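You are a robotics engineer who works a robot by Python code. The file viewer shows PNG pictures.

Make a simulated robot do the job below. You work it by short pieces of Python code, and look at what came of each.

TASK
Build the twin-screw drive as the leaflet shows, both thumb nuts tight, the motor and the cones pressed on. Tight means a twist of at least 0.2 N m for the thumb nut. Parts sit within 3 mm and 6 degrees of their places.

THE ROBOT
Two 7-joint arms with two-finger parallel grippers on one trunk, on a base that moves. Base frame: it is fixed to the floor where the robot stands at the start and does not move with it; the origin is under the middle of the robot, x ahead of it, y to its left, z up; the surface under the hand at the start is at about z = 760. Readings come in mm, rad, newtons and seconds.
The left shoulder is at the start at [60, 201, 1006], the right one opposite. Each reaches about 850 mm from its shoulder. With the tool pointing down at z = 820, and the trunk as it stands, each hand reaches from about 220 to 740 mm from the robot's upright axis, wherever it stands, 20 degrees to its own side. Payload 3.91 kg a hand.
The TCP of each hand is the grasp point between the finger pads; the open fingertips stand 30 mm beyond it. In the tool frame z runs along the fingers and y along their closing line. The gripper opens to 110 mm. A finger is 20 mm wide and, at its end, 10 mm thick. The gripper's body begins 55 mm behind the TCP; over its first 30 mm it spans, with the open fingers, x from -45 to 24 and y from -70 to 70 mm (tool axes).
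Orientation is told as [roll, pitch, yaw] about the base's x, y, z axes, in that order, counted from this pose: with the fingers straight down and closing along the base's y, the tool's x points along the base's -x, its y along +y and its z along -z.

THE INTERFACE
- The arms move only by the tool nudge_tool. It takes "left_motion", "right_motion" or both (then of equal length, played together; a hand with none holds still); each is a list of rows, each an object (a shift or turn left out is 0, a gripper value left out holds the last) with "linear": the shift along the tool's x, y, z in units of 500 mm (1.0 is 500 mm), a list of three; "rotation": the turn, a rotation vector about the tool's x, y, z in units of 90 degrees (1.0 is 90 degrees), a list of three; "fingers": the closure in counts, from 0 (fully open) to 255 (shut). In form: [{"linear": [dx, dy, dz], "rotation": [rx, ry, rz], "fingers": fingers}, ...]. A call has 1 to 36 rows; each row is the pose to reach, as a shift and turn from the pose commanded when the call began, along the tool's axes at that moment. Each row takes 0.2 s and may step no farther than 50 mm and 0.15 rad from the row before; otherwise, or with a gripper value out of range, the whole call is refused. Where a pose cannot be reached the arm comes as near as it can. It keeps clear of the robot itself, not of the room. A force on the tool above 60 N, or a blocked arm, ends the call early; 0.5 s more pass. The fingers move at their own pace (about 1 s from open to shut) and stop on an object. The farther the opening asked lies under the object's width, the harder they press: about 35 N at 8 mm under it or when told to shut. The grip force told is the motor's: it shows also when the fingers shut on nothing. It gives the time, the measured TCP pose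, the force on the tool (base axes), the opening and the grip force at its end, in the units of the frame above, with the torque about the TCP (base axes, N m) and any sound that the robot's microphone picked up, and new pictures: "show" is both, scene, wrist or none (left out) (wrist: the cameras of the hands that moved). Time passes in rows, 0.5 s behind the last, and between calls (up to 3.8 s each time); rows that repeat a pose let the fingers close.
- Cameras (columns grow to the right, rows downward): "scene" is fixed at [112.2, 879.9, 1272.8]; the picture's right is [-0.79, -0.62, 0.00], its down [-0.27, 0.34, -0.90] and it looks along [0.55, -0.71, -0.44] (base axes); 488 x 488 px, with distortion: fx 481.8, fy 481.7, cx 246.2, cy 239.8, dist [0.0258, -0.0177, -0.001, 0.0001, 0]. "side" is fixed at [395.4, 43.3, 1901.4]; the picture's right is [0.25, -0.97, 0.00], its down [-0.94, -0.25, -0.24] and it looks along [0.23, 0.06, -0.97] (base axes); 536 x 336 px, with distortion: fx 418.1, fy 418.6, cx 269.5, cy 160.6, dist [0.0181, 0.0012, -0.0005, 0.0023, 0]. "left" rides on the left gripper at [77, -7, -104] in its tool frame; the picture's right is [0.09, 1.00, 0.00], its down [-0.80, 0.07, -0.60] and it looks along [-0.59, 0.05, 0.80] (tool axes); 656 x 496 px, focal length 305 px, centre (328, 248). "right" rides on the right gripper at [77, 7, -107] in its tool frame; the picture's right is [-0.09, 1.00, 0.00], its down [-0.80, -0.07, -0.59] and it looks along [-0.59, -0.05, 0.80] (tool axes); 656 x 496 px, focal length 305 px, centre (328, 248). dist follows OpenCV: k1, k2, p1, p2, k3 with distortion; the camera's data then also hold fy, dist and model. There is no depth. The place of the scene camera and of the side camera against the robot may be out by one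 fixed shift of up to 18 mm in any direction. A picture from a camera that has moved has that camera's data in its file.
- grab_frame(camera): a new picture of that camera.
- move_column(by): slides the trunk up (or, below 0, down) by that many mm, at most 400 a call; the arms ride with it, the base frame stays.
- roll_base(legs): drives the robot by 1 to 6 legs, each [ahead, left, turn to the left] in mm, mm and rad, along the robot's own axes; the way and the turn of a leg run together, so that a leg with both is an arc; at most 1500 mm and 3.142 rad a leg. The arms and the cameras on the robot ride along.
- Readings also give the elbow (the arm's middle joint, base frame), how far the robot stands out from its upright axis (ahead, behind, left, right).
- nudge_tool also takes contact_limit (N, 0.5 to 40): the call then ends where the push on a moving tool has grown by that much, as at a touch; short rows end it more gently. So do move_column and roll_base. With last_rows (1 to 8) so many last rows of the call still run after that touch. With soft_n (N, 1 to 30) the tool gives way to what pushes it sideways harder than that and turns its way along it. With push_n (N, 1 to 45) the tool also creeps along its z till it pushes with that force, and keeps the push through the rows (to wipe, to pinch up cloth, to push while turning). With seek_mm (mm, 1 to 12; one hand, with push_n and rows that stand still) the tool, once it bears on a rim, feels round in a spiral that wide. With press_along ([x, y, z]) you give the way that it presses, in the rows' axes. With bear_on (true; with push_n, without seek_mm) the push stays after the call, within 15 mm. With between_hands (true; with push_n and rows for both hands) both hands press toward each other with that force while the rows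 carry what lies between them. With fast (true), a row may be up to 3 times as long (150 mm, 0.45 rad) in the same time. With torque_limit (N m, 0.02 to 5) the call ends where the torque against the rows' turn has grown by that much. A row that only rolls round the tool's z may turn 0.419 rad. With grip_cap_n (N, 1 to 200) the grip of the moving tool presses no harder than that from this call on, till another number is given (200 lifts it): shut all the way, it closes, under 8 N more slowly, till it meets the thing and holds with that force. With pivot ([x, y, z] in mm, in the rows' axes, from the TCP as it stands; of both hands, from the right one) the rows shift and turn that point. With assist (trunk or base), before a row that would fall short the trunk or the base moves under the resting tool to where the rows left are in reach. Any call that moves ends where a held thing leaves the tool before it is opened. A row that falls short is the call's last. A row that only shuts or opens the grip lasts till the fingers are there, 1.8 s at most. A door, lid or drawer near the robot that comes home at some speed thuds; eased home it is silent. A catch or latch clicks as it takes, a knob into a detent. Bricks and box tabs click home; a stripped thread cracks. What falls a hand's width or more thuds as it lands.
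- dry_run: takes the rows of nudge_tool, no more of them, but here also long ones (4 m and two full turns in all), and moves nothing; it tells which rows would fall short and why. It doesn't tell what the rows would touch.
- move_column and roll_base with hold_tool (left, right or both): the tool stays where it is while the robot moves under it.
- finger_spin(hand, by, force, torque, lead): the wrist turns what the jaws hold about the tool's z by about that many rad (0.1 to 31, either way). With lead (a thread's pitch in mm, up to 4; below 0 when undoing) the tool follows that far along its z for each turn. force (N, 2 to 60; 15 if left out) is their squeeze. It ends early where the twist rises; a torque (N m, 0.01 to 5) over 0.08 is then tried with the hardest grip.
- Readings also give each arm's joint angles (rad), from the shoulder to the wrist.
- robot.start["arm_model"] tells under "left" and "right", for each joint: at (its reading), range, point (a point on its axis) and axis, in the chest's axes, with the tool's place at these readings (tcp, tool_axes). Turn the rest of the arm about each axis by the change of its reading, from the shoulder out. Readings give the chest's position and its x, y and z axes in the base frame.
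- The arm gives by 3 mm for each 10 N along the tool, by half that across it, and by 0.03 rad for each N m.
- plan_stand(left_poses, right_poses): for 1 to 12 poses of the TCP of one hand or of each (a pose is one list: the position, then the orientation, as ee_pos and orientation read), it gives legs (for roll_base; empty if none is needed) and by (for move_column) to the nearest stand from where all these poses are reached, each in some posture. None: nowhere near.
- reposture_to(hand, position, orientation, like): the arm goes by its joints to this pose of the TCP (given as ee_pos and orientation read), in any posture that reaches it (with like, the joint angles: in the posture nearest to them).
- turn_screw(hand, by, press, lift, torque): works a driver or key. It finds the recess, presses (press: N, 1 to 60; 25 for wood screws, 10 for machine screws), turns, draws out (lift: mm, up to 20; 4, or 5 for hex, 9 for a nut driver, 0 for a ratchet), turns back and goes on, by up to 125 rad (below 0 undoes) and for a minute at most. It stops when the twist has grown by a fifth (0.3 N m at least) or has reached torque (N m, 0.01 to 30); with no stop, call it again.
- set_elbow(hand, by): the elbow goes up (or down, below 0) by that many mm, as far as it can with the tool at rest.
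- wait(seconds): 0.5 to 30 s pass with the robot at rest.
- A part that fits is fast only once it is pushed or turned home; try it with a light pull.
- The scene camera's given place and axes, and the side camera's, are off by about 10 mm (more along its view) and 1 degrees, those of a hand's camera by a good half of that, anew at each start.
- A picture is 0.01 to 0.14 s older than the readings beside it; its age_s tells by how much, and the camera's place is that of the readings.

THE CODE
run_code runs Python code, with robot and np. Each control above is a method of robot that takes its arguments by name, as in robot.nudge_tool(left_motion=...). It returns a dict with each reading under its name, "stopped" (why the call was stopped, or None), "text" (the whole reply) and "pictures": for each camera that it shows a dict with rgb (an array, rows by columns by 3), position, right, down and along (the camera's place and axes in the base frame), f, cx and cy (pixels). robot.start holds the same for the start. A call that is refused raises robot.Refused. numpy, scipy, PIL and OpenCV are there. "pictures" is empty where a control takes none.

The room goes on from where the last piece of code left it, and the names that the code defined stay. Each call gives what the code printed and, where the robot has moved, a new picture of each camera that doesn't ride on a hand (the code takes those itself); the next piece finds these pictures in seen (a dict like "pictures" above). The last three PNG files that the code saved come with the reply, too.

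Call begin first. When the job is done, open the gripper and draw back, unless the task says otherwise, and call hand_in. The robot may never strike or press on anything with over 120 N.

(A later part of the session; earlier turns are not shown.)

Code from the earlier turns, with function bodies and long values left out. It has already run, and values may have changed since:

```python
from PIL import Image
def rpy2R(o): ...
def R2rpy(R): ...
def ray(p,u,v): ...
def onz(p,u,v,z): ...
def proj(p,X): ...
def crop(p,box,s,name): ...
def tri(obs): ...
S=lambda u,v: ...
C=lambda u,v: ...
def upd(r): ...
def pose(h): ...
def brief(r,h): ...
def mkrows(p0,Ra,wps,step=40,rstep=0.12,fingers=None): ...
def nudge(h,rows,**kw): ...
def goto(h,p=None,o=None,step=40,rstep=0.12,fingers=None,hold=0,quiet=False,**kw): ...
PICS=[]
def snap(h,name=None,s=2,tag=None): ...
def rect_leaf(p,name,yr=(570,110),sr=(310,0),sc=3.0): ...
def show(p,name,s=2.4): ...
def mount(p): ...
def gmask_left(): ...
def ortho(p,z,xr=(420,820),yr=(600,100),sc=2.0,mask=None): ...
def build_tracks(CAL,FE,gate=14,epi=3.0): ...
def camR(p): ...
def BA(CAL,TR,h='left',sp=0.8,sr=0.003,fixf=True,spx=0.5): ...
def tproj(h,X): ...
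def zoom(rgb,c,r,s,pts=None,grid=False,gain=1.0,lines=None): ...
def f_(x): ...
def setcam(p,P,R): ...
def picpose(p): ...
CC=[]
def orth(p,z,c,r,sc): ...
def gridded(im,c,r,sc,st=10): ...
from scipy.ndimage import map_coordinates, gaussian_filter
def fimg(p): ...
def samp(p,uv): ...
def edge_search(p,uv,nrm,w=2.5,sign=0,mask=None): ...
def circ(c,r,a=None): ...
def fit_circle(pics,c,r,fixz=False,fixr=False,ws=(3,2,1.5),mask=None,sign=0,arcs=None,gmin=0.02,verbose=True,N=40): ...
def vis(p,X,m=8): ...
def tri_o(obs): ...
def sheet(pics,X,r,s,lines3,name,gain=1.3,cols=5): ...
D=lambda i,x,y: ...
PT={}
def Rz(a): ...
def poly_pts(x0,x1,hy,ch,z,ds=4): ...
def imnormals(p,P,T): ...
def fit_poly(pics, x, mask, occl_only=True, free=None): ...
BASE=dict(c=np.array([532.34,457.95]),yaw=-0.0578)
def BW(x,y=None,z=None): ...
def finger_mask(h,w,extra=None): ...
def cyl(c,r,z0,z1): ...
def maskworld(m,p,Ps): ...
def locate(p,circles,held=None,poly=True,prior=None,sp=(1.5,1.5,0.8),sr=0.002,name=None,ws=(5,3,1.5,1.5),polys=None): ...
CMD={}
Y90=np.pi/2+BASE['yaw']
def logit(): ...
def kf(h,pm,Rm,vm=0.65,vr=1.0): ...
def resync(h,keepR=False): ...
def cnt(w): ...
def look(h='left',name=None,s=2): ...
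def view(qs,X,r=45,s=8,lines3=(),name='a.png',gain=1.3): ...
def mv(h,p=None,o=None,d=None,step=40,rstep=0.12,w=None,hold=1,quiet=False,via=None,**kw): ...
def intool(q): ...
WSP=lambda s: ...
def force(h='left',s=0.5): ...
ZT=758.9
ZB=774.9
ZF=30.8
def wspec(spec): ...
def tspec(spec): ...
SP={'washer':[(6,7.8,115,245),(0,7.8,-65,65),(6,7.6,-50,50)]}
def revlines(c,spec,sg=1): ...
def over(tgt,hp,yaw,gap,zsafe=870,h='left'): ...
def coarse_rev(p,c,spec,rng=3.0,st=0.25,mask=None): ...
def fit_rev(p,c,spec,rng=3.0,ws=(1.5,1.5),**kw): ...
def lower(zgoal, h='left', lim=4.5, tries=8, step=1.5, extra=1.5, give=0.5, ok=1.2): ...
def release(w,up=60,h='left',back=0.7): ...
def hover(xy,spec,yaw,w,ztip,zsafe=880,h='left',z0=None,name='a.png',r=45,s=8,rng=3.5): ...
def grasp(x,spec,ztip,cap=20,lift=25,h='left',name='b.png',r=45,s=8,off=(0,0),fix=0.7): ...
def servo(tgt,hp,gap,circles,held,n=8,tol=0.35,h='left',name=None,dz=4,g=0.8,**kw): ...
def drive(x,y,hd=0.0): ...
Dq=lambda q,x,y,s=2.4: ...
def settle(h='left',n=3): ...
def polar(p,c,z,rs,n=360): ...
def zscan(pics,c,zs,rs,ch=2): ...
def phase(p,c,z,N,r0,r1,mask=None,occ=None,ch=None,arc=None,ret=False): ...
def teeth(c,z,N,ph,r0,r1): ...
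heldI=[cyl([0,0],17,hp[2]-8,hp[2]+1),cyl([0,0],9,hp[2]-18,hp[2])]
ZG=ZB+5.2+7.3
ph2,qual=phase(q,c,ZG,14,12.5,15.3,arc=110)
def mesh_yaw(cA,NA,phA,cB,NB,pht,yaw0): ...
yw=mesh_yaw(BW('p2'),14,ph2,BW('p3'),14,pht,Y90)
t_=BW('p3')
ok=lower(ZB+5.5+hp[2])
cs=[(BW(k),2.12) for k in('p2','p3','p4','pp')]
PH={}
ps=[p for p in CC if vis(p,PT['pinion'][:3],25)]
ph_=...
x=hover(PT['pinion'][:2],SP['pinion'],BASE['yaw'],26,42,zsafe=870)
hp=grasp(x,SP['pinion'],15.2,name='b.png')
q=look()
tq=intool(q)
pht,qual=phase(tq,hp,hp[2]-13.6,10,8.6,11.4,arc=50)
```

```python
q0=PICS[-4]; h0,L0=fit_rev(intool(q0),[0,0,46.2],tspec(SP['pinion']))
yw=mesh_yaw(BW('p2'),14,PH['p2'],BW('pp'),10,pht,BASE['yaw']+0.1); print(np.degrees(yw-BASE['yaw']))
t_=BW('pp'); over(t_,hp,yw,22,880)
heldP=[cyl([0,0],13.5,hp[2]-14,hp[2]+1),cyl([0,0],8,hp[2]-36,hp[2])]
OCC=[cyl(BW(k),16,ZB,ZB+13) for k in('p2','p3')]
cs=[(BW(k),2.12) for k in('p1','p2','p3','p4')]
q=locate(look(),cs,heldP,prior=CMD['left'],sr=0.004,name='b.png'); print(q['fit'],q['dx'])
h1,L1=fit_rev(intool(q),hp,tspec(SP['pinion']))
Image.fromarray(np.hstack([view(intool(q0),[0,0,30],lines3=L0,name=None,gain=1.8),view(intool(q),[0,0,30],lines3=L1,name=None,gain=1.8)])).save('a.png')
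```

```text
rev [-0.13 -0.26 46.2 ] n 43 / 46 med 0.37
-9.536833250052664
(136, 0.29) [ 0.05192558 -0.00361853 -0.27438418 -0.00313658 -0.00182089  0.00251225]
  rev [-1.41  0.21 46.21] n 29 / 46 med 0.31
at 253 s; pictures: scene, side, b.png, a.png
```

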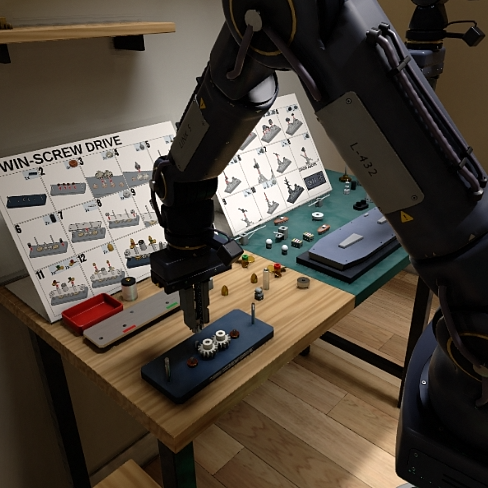

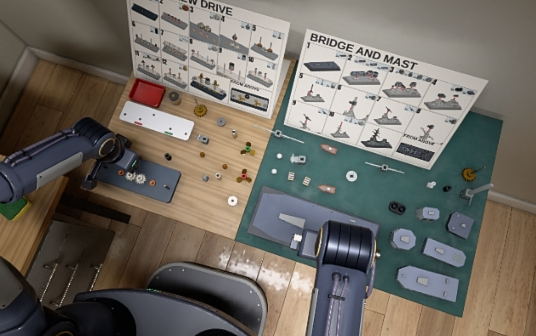

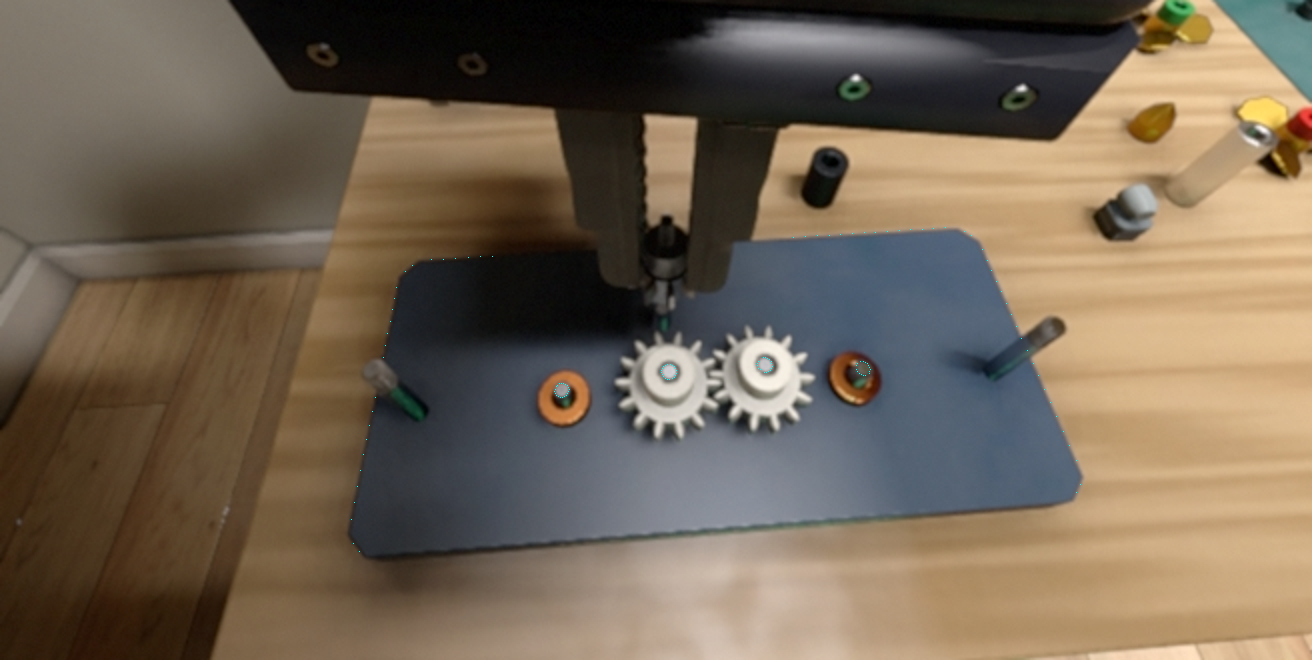

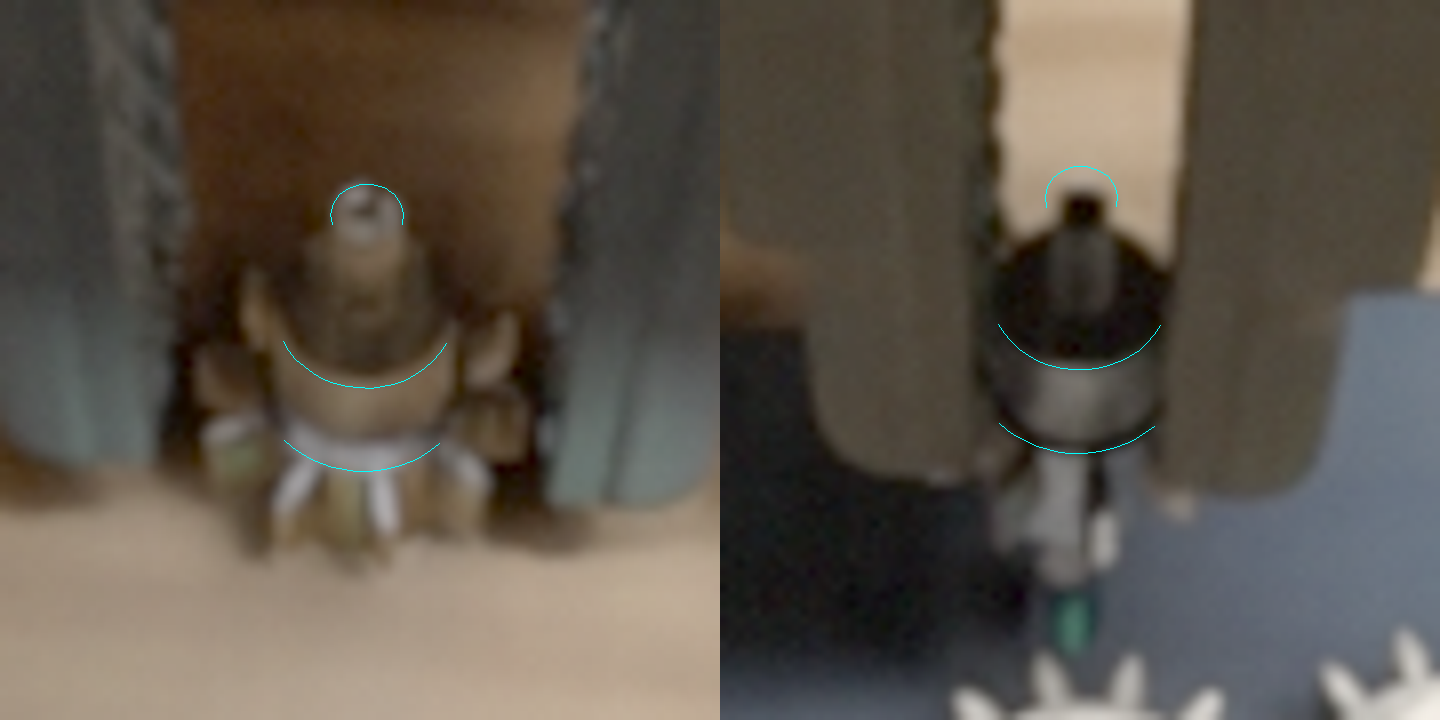

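```python
hp=np.array([-1.45,0.1,46.2])
q=servo(t_,hp,2.5,cs,heldP,n=7,tol=0.35)
ok=lower(ZB+hp[2]+0.3); print(ok)
q=locate(look(),cs,heldP,prior=CMD['left'],sr=0.004); print(q['P'],q['P']+q['Rt']@hp-np.r_[t_[:2],ZB])
view(intool(q),[0,0,45],60,6,gain=1.6,name='a.png');
```

```text
servo err [ -0.24   0.71 -19.15] (135, 0.27) dx [ 0.12  0.3  -0.19] tilt [-0.0041 -0.0027 -0.2199]
 servo err [ 0.19 -0.19 -8.64] (132, 0.24) dx [-0.16  0.53  0.47] tilt [-0.0053 -0.0032 -0.2183]
 servo err [ 0.29 -0.66 -3.86] (124, 0.24) dx [-0.45  1.22 -0.3 ] tilt [-0.0044 -0.0036 -0.2197]
 servo err [-0.11 -0.39  1.08] (127, 0.2) dx [-0.27  1.34 -1.07] tilt [-0.0046 -0.0035 -0.2189]
 servo err [ 0.34 -0.45  0.79] (127, 0.2) dx [-0.46  1.63 -0.58] tilt [-0.0051 -0.0036 -0.2185]
 servo err [-0.37 -0.34  0.44] (126, 0.22) dx [ 0.01  1.69 -0.1 ] tilt [-0.0044 -0.0037 -0.2185]
 servo err [ 0.1  -0.31  0.29] (127, 0.18) dx [-0.17  1.76  0.1 ] tilt [-0.0051 -0.0035 -0.2183]
 lower: z 821.4 to go 0.0 F [3.2 0.7 1.6]  w 11.0
True
[555.61044609 470.60179418 821.34579342] [ 0.13174829 -0.35002054  0.25351857]
at 260 s; pictures: scene, side, a.png
```

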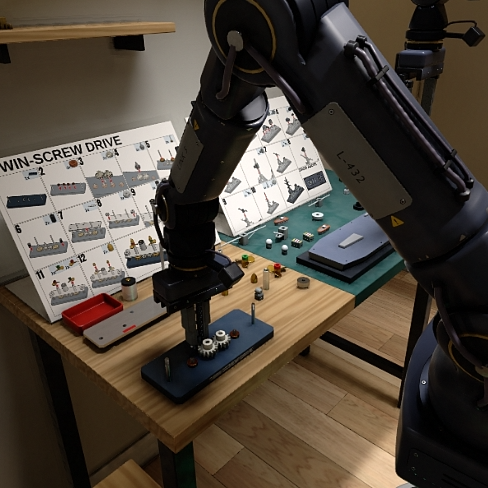

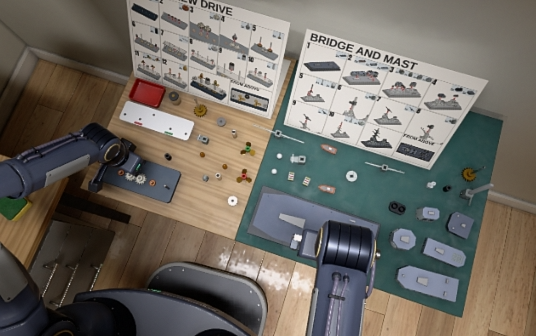

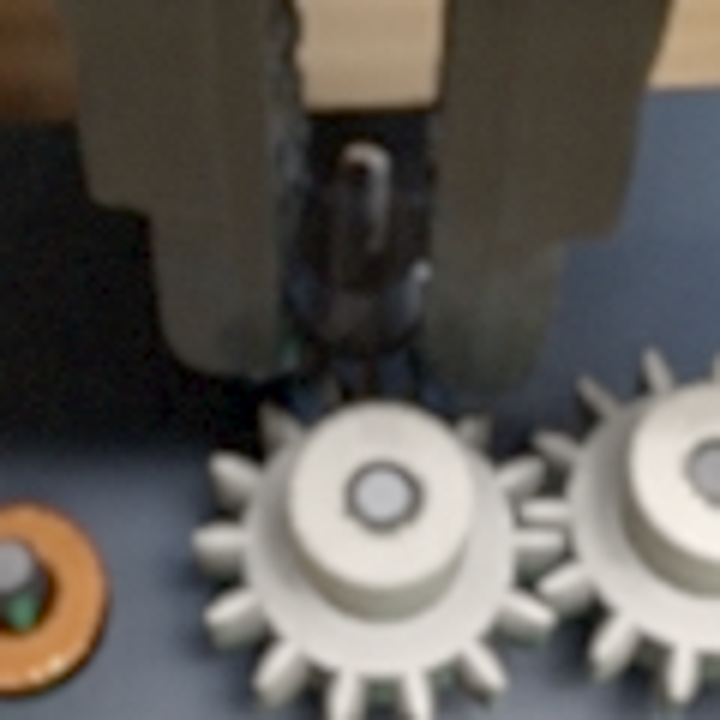

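```python
release(18,up=50)
mv('left',BW(10,55,875),[0,0,Y90],w=70,quiet=True)
cs=[(BW(k),2.12) for k in('p2','p3','p4')]
q=locate(look(),cs,None,prior=CMD['left'],sr=0.004); print(q['fit'],q['dx'])
for k in('p2','p3'):
    PH[k],qual=phase(q,BW(k),ZG,14,12.5,15.3); print(k,np.degrees(PH[k]),qual)
view(q,BW(8,0,ZG),70,6,lines3=teeth(BW('p2'),ZG,14,PH['p2'],11,16)+teeth(BW('p3'),ZG,14,PH['p3'],11,16)+[circ(BW(24,14,ZB+22.7),6)],name='c.png')
mv('left',[600,420,930],[0,0,0.5],quiet=True)
SV=[]
for p_,o_ in [([735,353,925],[0,0,0]),([745,400,925],[0,0,0.6]),([720,330,915],[0,-0.3,0])]:
    mv('left',p_,o_,w=90,hold=2); SV.append(look())
X=np.array([766.5,352.8,790])
sheet(SV,X,(55,90),4,[circ([766.5,352.8,z],r_) for z,r_ in((ZT+7.3,20),(ZT+90,2.5))],'a.png',cols=3);
```

```text
left pos [554.6, 469.4, 821.4] ori [0.003, -0.002, -0.226] F [-0.7, 0.2, -0.6] T [0.01, 0.03, 0.03] w 18.2 ff 0.1 stop None
(113, 0.12) [ 0.72522654 -0.22679578 -0.18550827  0.00168552  0.0022513   0.00170712]
p2 5.6325397387100375 0.680626185901349
p3 3.632857237106887 0.7164660881709594
left pos [735.1, 351.9, 924.4] ori [0.003, 0.0, 0.002] F [-0.2, -0.6, -0.6] T [0.0, 0.01, 0.01] w 89.4 ff 0.2 stop None
left pos [745.0, 399.0, 925.5] ori [0.002, 0.002, 0.601] F [-0.8, 0.1, -0.2] T [0.01, 0.0, -0.01] w 89.4 ff 0.1 stop None
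left pos [719.0, 328.1, 915.7] ori [-0.001, -0.303, -0.004] F [0.0, -0.1, 0.7] T [-0.04, -0.01, 0.0] w 89.4 ff 0.0 stop None
at 274 s; pictures: scene, side, c.png, a.png
```

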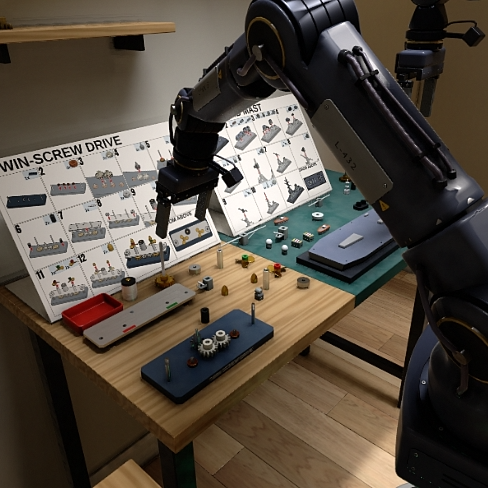

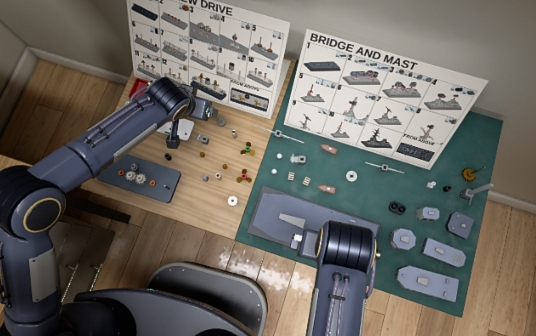

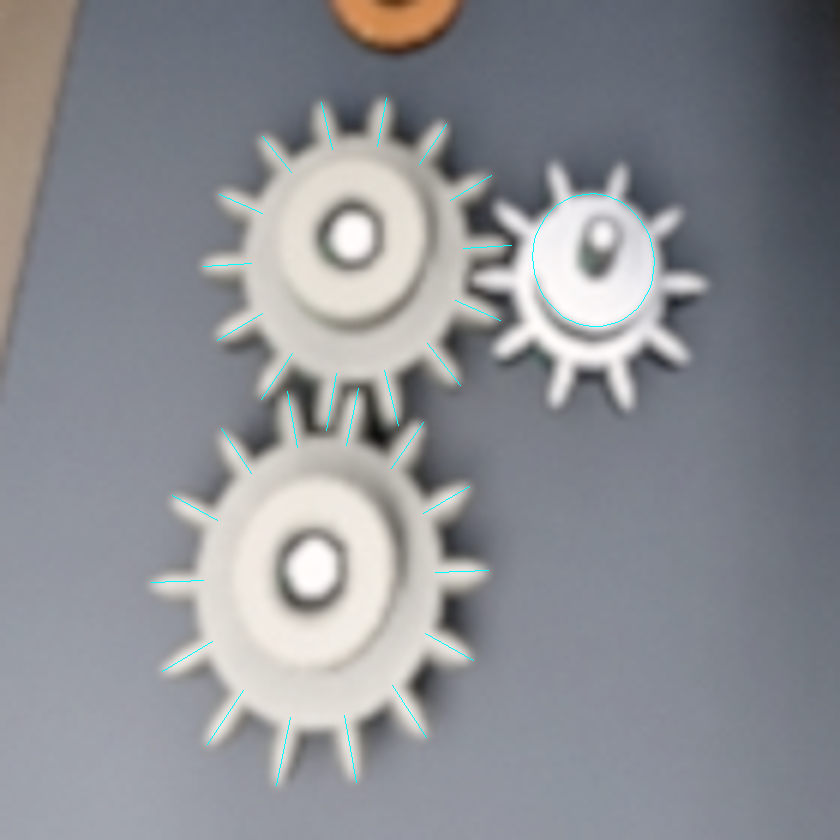

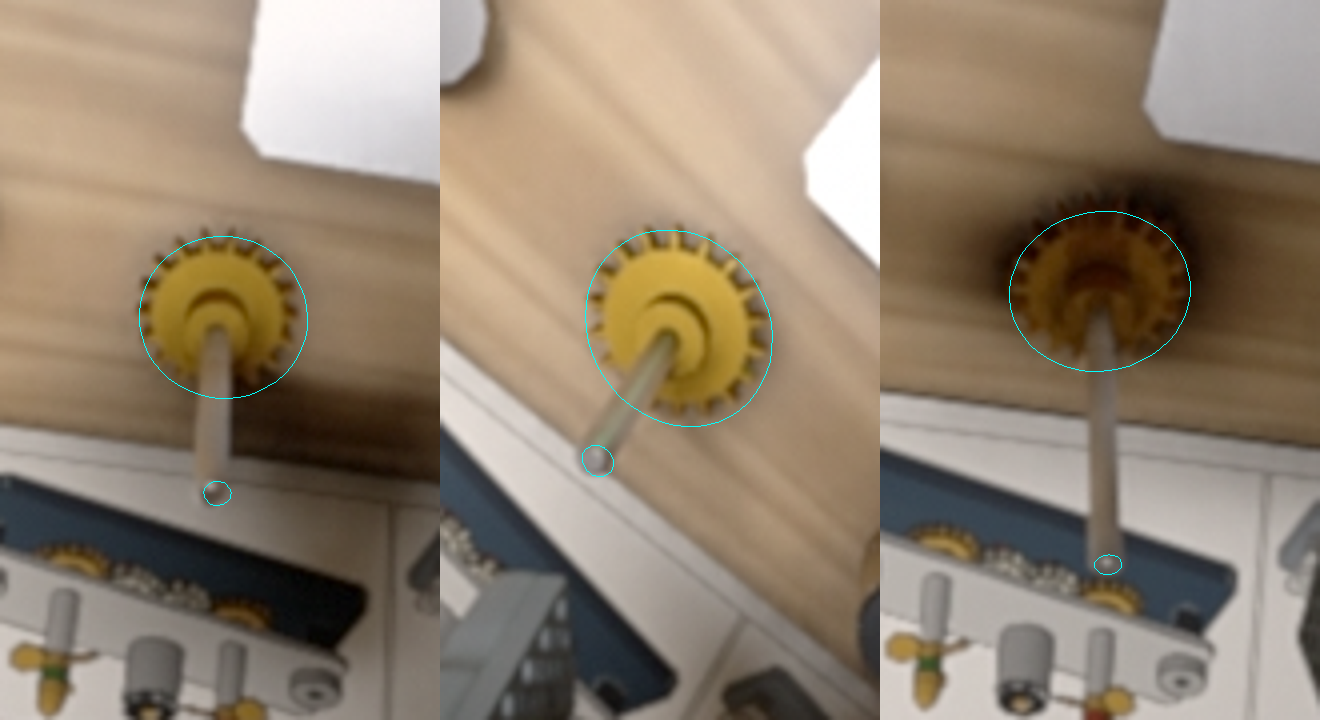

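```python
ps=SV+[CC[i] for i in(0,16,15)]
hb=fit_circle(ps,[766.3,352.2,774],7.3,ws=(2.5,2,1.5))
rt=fit_circle(ps,[hb[0],hb[1],766.2],15.5,ws=(1.5,1.5))
im=sheet(SV,[766.5,352.8,770],30,7,[circ(hb[:3],hb[3]),circ(rt[:3],rt[3])],'a.png',cols=3,gain=1.5)
crop(SV[1],tuple(int(v) for v in np.r_[proj(SV[1],[766.5,352.8,845])[0]-20,proj(SV[1],[766.5,352.8,845])[0]+20]),15,'b.png')
```

```text
circle [766.34 351.84 774.93   7.34] n 186 med 0.48
  circle [766.77 351.99 764.35  15.64] n 193 med 0.29
at 274 s; pictures: a.png, b.png
```

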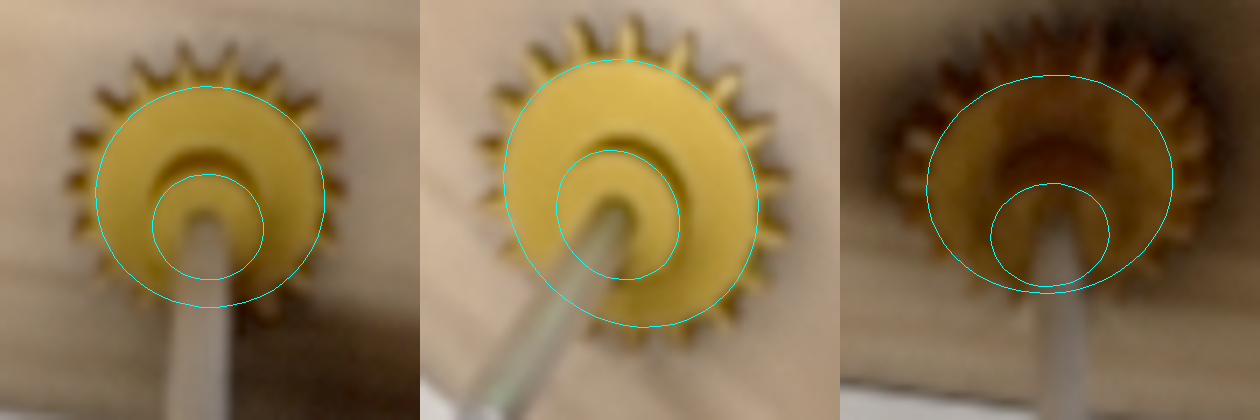

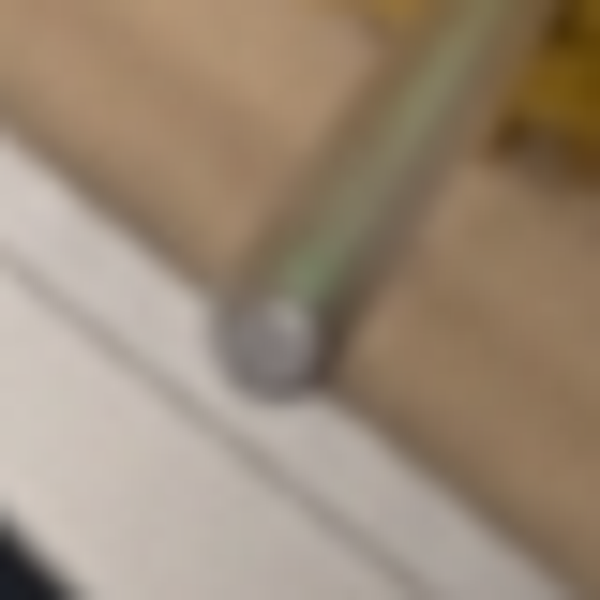

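```python
def zscan2(pics,c,zs,rs,ch):
    out=[]
    for z in zs:
        A=[]
        for p in pics:
            a=polar(p,c,z,rs)[0]@np.array(ch,np.float32); a=a-gaussian_filter(a,(0,9),mode='wrap'); A.append(a.ravel()/a.std())
        C_=np.corrcoef(A); out.append((C_.sum()-len(A))/(len(A)*(len(A)-1)))
    return np.round(out,2)
print(zscan2(SV[:2]+[CC[0],CC[16],CC[10],CC[4]],[766.4,352],np.arange(762,770,1.),np.arange(16,19.6,.5),[1,1,-1]))
mv('left',[740,352,930],[0,0,0],w=30)
mv('left',[766.4,352,905],[0,0,0])
q=look(); im1=view(q,[766.4,352,820],(45,70),6,name=None,lines3=[circ([766.4,352,ZT+90],2.7),circ([766.4,352,ZT+7.2],15.6)])
r=mv('left',[766.4,352,ZT+ZF+30],step=8,contact_limit=3)
q=look(); im2=view(q,[766.4,352,780],(45,70),6,name=None,lines3=[circ([766.4,352,ZT+15],7.4),circ([766.4,352,ZT+7.2],7.4),circ([766.4,352,ZT+7.2],15.6)])
Image.fromarray(np.hstack([im1,im2])).save('a.png')
```

```text
[0.31 0.35 0.39 0.39 0.36 0.28 0.18 0.09]
left pos [741.2, 351.7, 930.0] ori [-0.001, 0.0, 0.002] F [0.8, 0.1, 0.0] T [0.0, -0.05, -0.02] w 29.7 ff 0.0 stop None
left pos [766.4, 350.9, 905.1] ori [-0.003, 0.0, 0.0] F [-0.6, 1.0, 0.1] T [0.0, -0.02, -0.01] w 29.7 ff 0.1 stop None
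left pos [767.3, 353.5, 820.2] ori [-0.001, 0.0, 0.002] F [0.2, 0.2, -0.7] T [0.01, 0.05, -0.03] w 29.7 ff 0.1 stop None
at 282 s; pictures: scene, side, a.png
```

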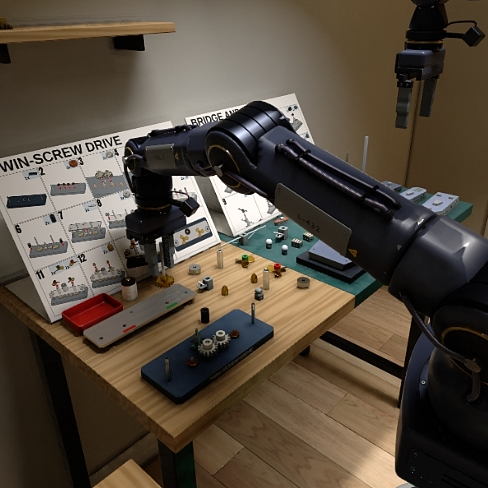

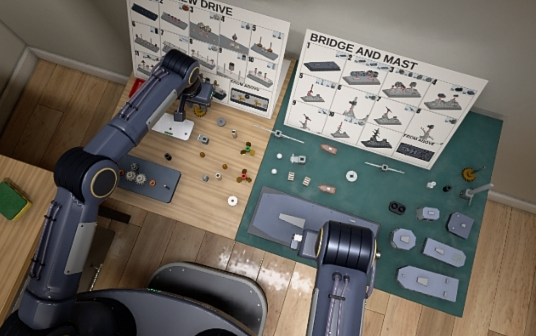

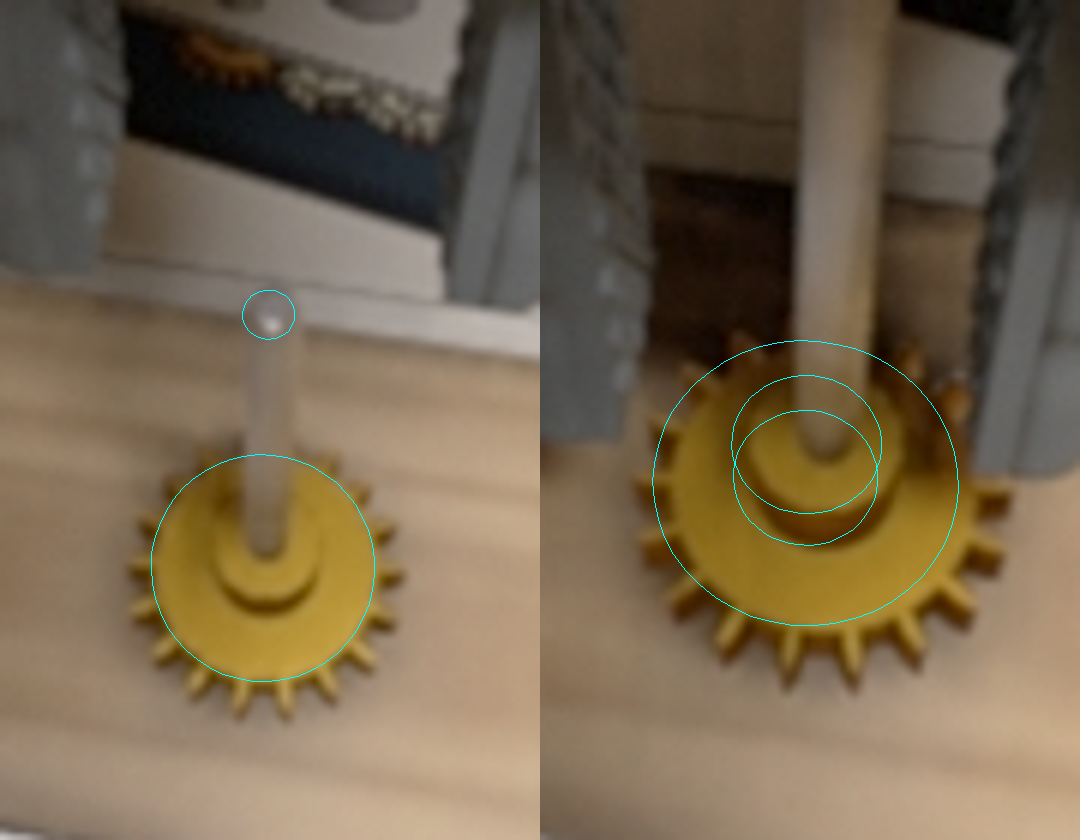

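```python
SP['shaft']=[(15.3,7.5,-70,70),(7.0,7.5,-55,55),(7.0,15.8,-50,50)]
x,L=fit_rev(q,[766.4,352,ZT],SP['shaft'])
hp=grasp(x,SP['shaft'],18.5,name='b.png',fix=0.6); print(hp)
q=look(); tq=intool(q)
pht,qual=phase(tq,hp,hp[2]-7.0,18,16.6,19.4,arc=45,ch=[1,1,-1]); print(np.degrees(pht),qual)
view(tq,[0,0,45],lines3=teeth(hp,hp[2]-7.0,18,pht,15.5,20),name='a.png');
```

```text
rev [766.38 349.94 758.9 ] n 69 / 69 med 0.21
left pos [767.2, 350.5, 806.2] ori [-0.001, 0.0, 0.002] F [-0.3, 0.3, 0.2] T [-0.03, -0.03, -0.01] w 29.7 ff 0.1 stop None
  rev [-0.5   1.03 48.78] n 69 / 69 med 0.32
  rev [ 0.63 -0.84 48.73] n 69 / 69 med 0.31
left pos [767.9, 350.2, 807.5] ori [-0.002, -0.006, 0.001] F [0.2, -0.1, -1.1] T [0.03, 0.02, 0.01] w 14.1 ff 18.5 stop None
  rev [-1.000e-02 -1.000e-02  4.872e+01] n 66 / 69 med 0.21
left pos [766.3, 350.6, 831.8] ori [-0.002, -0.006, 0.001] F [-0.8, -0.4, -1.0] T [0.01, -0.01, -0.01] w 14.1 ff 19.0 stop None
  rev [-1.000e-02  3.000e-02  4.872e+01] n 65 / 69 med 0.19
[-1.23982729e-02  1.23017114e-02  4.87151024e+01]
8.068160553480743 0.6396794138767227
at 288 s; pictures: scene, side, b.png, a.png
```

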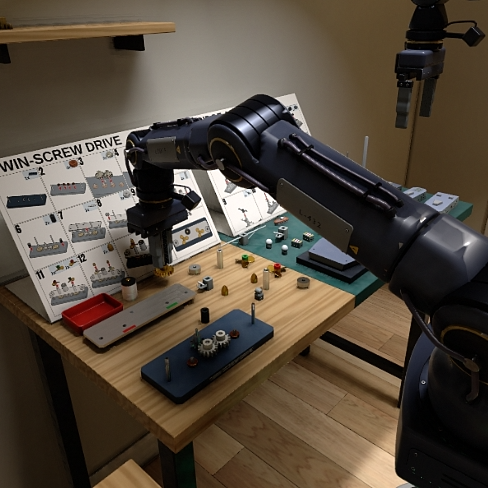

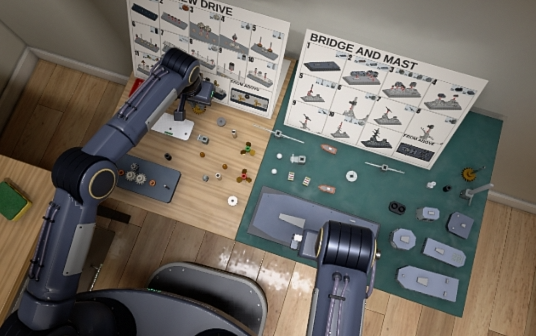

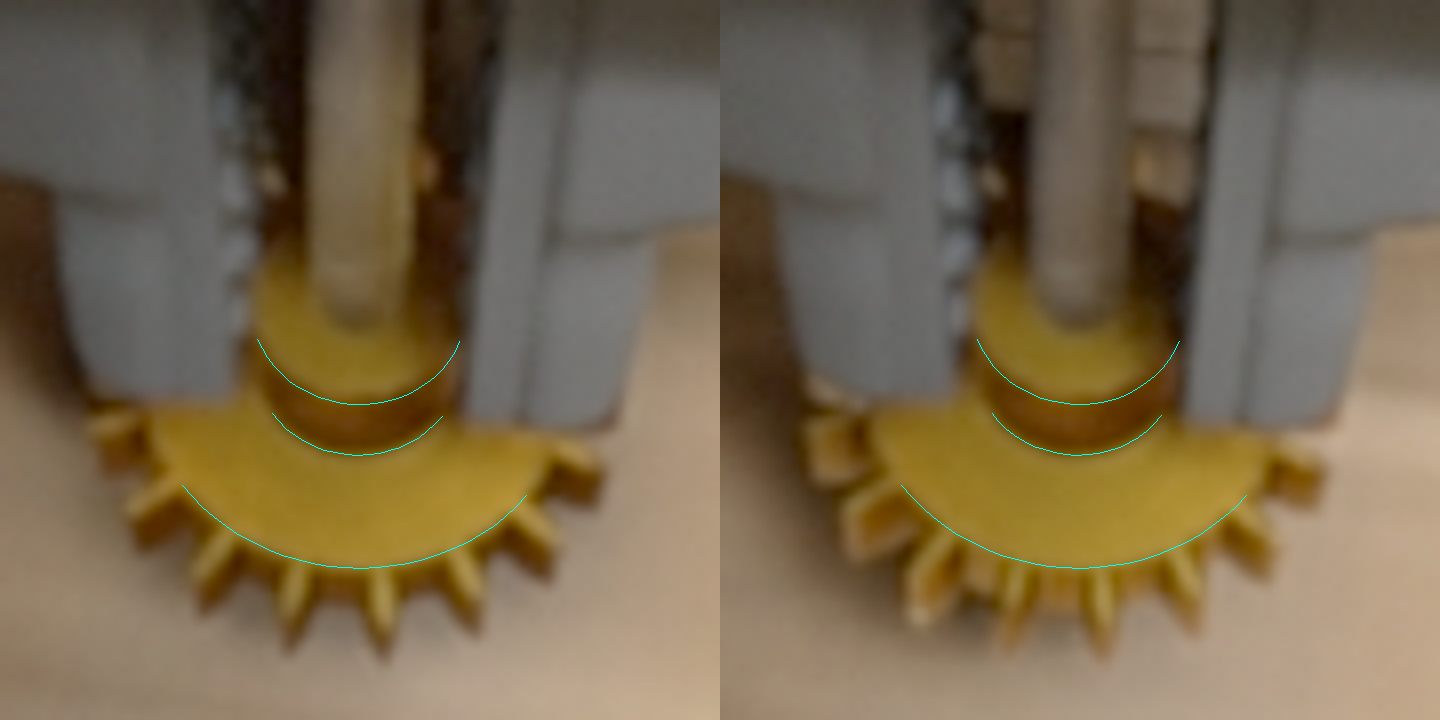

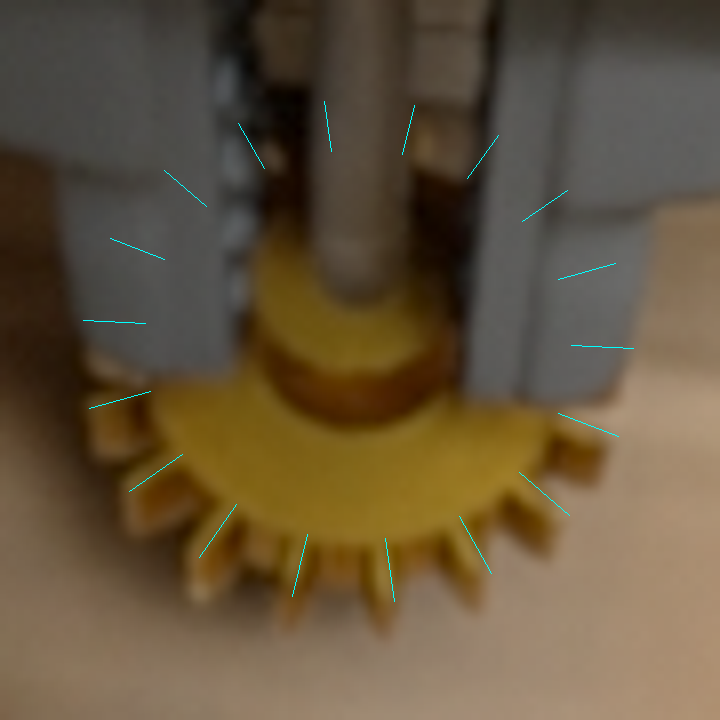

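```python
r=mv('left',d=[0,0,-21],step=4)
r=mv('left',d=[0,0,-6],step=1,contact_limit=2.5,hold=0)
mv('left',w=26,hold=2)
mv('left',d=[0,0,10])
SP['shaft']=[(17.0,7.5,-70,70),(7.0,7.5,-55,55),(7.0,15.8,-50,50)]
q=look(); x,L=fit_rev(q,[766.4,350.5,ZT],SP['shaft'])
hp=grasp(x,SP['shaft'],22,name='b.png',fix=0.6,cap=25); print(hp)
q=look(); tq=intool(q)
pht,qual=phase(tq,hp,hp[2]-7.0,18,16.6,19.4,arc=45,ch=[1,1,-1]); print(np.degrees(pht),qual)
view(tq,[0,0,45],lines3=teeth(hp,hp[2]-7.0,18,pht,15.5,20),name='a.png');
```

```text
left pos [765.9, 350.1, 810.0] ori [-0.002, -0.006, 0.001] F [0.9, 0.4, -1.0] T [-0.01, 0.0, -0.02] w 14.1 ff 19.1 stop None
left pos [766.4, 350.9, 806.8] ori [-0.002, -0.006, 0.001] F [-0.2, 0.8, 0.6] T [0.01, -0.02, 0.0] w 14.1 ff 19.4 stop None
left pos [766.1, 350.5, 805.8] ori [-0.001, -0.006, 0.001] F [0.3, -0.6, 0.5] T [0.01, -0.01, 0.02] w 25.9 ff 0.1 stop None
left pos [765.8, 350.5, 815.9] ori [-0.001, -0.006, 0.001] F [0.7, 0.0, 0.7] T [0.0, 0.0, 0.01] w 25.9 ff 0.0 stop None
  rev [767.12 351.17 758.9 ] n 69 / 69 med 0.16
left pos [767.5, 351.7, 811.1] ori [-0.001, -0.006, 0.001] F [-0.7, -1.1, -0.7] T [-0.02, 0.0, 0.04] w 25.9 ff 0.1 stop None
  rev [ 1.16 -0.37 52.69] n 69 / 69 med 0.14
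  rev [-0.63 -0.3  52.41] n 69 / 69 med 0.16
left pos [767.5, 349.7, 811.9] ori [0.003, 0.0, 0.002] F [-0.1, 0.9, -0.3] T [-0.05, 0.01, -0.01] w 5.7 ff 21.4 stop None
  rev [ 0.55  0.08 52.51] n 59 / 69 med 0.17
left pos [766.6, 350.0, 838.0] ori [0.003, 0.0, 0.002] F [0.2, 0.5, -0.9] T [-0.01, 0.03, -0.01] w 5.7 ff 21.0 stop None
  rev [ 0.5   0.13 52.51] n 59 / 69 med 0.15
[ 0.52508163  0.10889258 52.5099414 ]
7.791016101300426 0.644222981169682
at 298 s; pictures: scene, side, b.png, a.png
```

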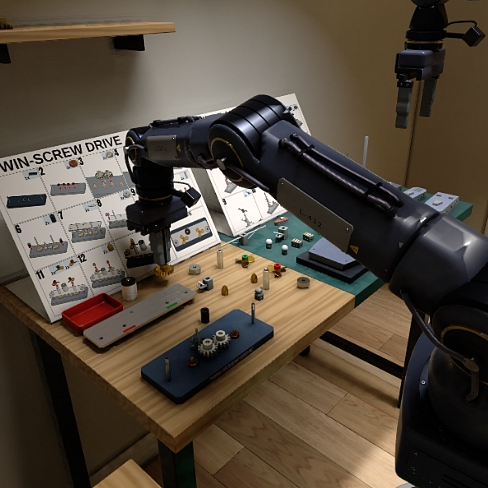

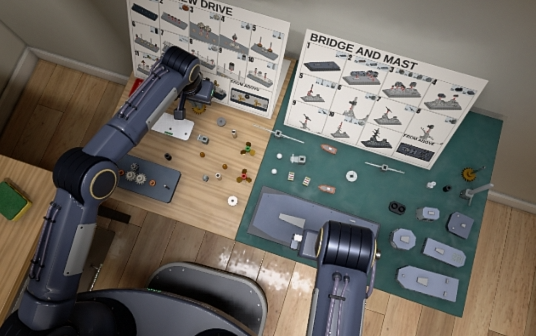

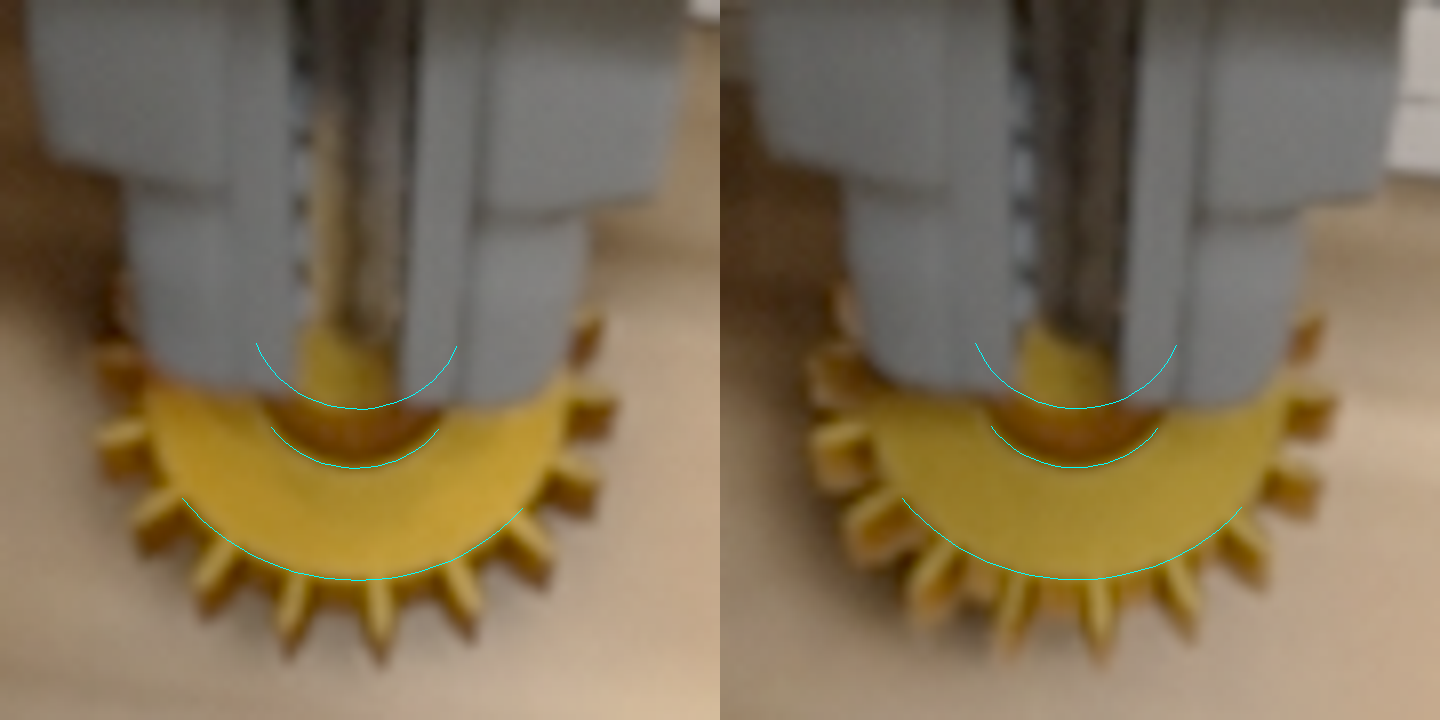

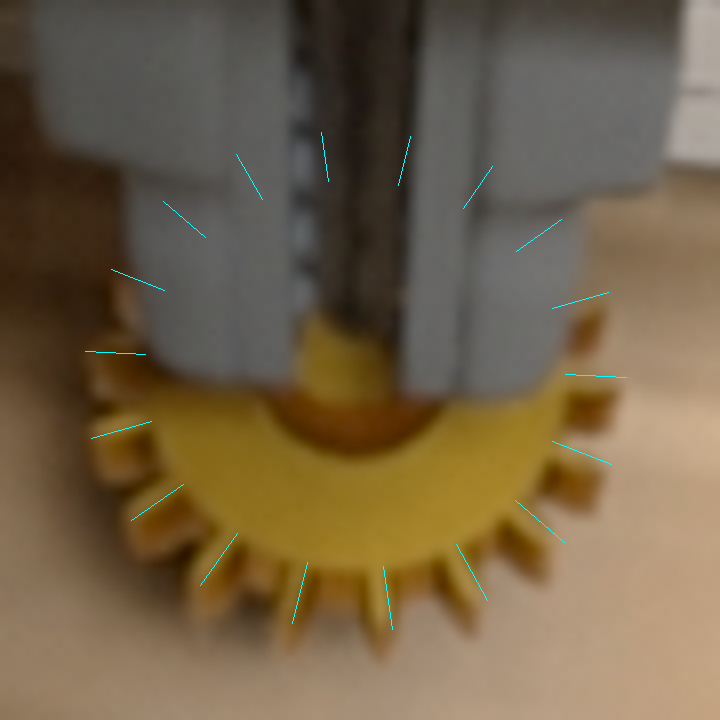

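```python
hp=np.array([0.65,0.1,52.5])
mv('left',[740,352,905],quiet=True)
yw=mesh_yaw(BW('p2'),14,PH['p2'],BW('p1'),18,pht,Y90); print(np.degrees(yw-Y90))
t_=BW('p1'); over(t_,hp,yw,16,905)
heldS=[cyl([0,0],21.5,hp[2]-8,hp[2]+1),cyl([0,0],9,hp[2]-90,hp[2])]
cs=[(BW(k),2.12) for k in('p2','p3','p4')]
q=servo(t_,hp,2.5,cs,heldS,n=7,tol=0.35,name='b.png')
h1,L1=fit_rev(intool(q),hp,tspec(SP['shaft'][1:]),rng=1.5)
view(intool(q),[0,0,55],60,6,gain=1.6,name='a.png',lines3=L1);
```

```text
0.8343882610823665
 servo err [ -2.    -0.82 -13.02] (96, 0.12) dx [ 1.28  0.44 -0.47] tilt [ 0.0032 -0.      1.5252]
 servo err [-0.26  0.09 -8.13] (93, 0.12) dx [ 1.1   0.17 -0.35] tilt [ 2.4000e-03 -3.0000e-04  1.5249e+00]
 servo err [ 0.7   0.12 -4.25] (94, 0.13) dx [ 0.44  0.09 -0.4 ] tilt [3.4000e-03 1.0000e-04 1.5243e+00]
 servo err [-0.12 -1.28  0.15] (95, 0.12) dx [ 0.58  1.12 -0.49] tilt [4.200e-03 2.000e-04 1.524e+00]
 servo err [ 0.1   0.48 -0.98] (95, 0.13) dx [0.39 0.28 0.49] tilt [3.1000e-03 1.3000e-03 1.5227e+00]
 servo err [ 0.56  0.49 -0.12] (94, 0.13) dx [ 0.01 -0.22  0.52] tilt [3.6000e-03 1.4000e-03 1.5233e+00]
 servo err [ 0.38 -0.22  0.74] (95, 0.13) dx [-0.39  0.09 -0.08] tilt [3.6000e-03 9.0000e-04 1.5232e+00]
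  rev [ 0.49  0.09 52.5 ] n 45 / 45 med 0.18
at 306 s; pictures: scene, side, b.png, a.png
```

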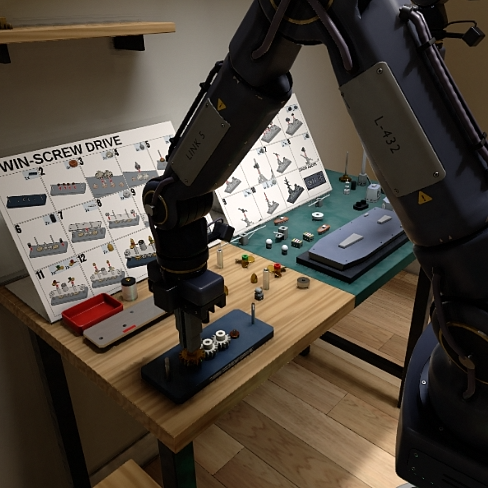

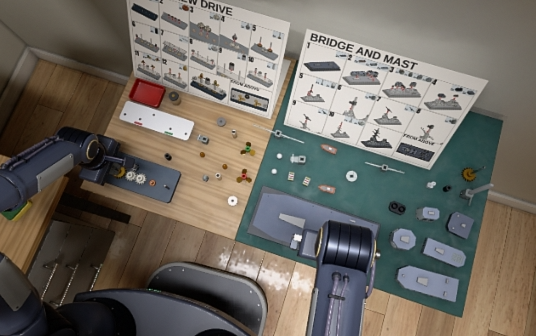

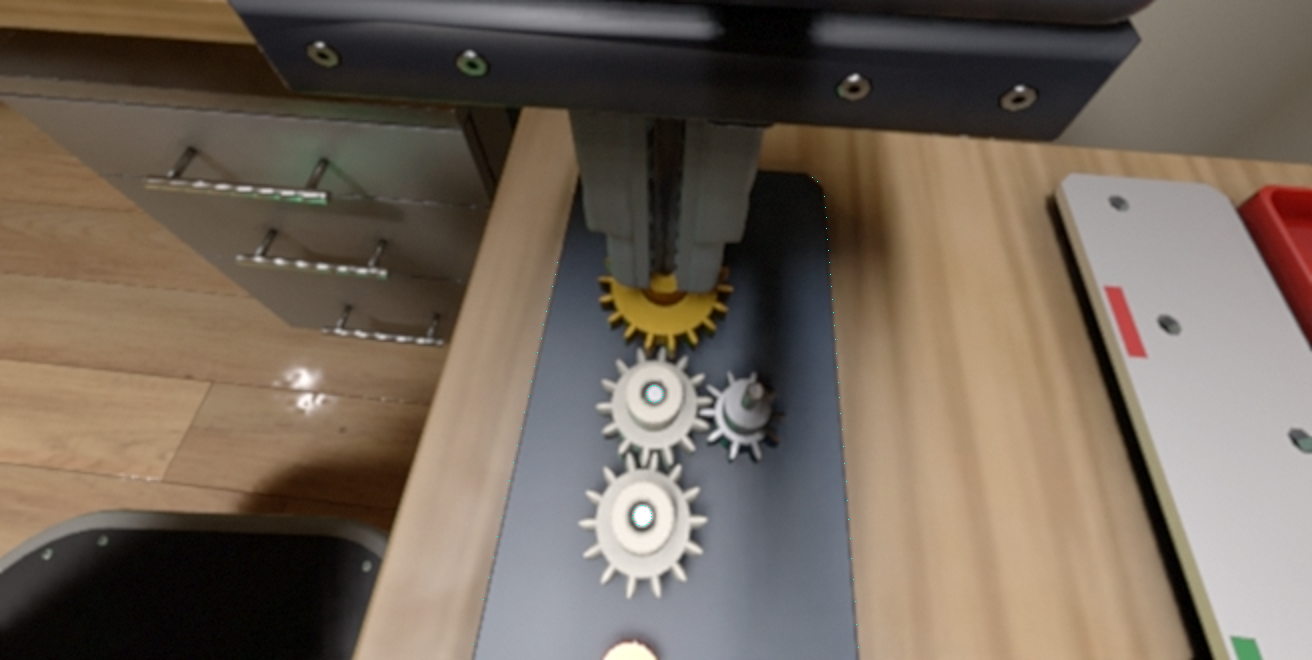

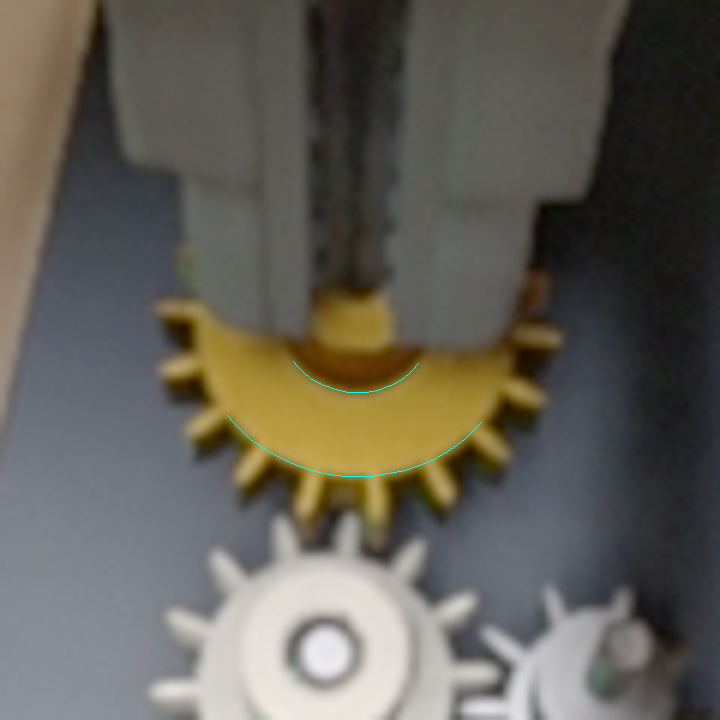

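```python
ok=lower(ZB+5.5+hp[2]); print(ok)
q=locate(look(),cs,heldS,prior=CMD['left'],sr=0.004); print(q['P'],q['P']+q['Rt']@hp-np.r_[t_[:2],ZB])
view(intool(q),[0,0,55],60,6,gain=1.6,name='a.png');
```

```text
lower: z 832.3 to go -0.6 F [-0.2  0.5  2.2] stop w 5.7
True
[535.19478793 504.66826108 832.95322541] [-0.14073802  0.06030073  5.55533767]
at 309 s; pictures: scene, side, a.png
```

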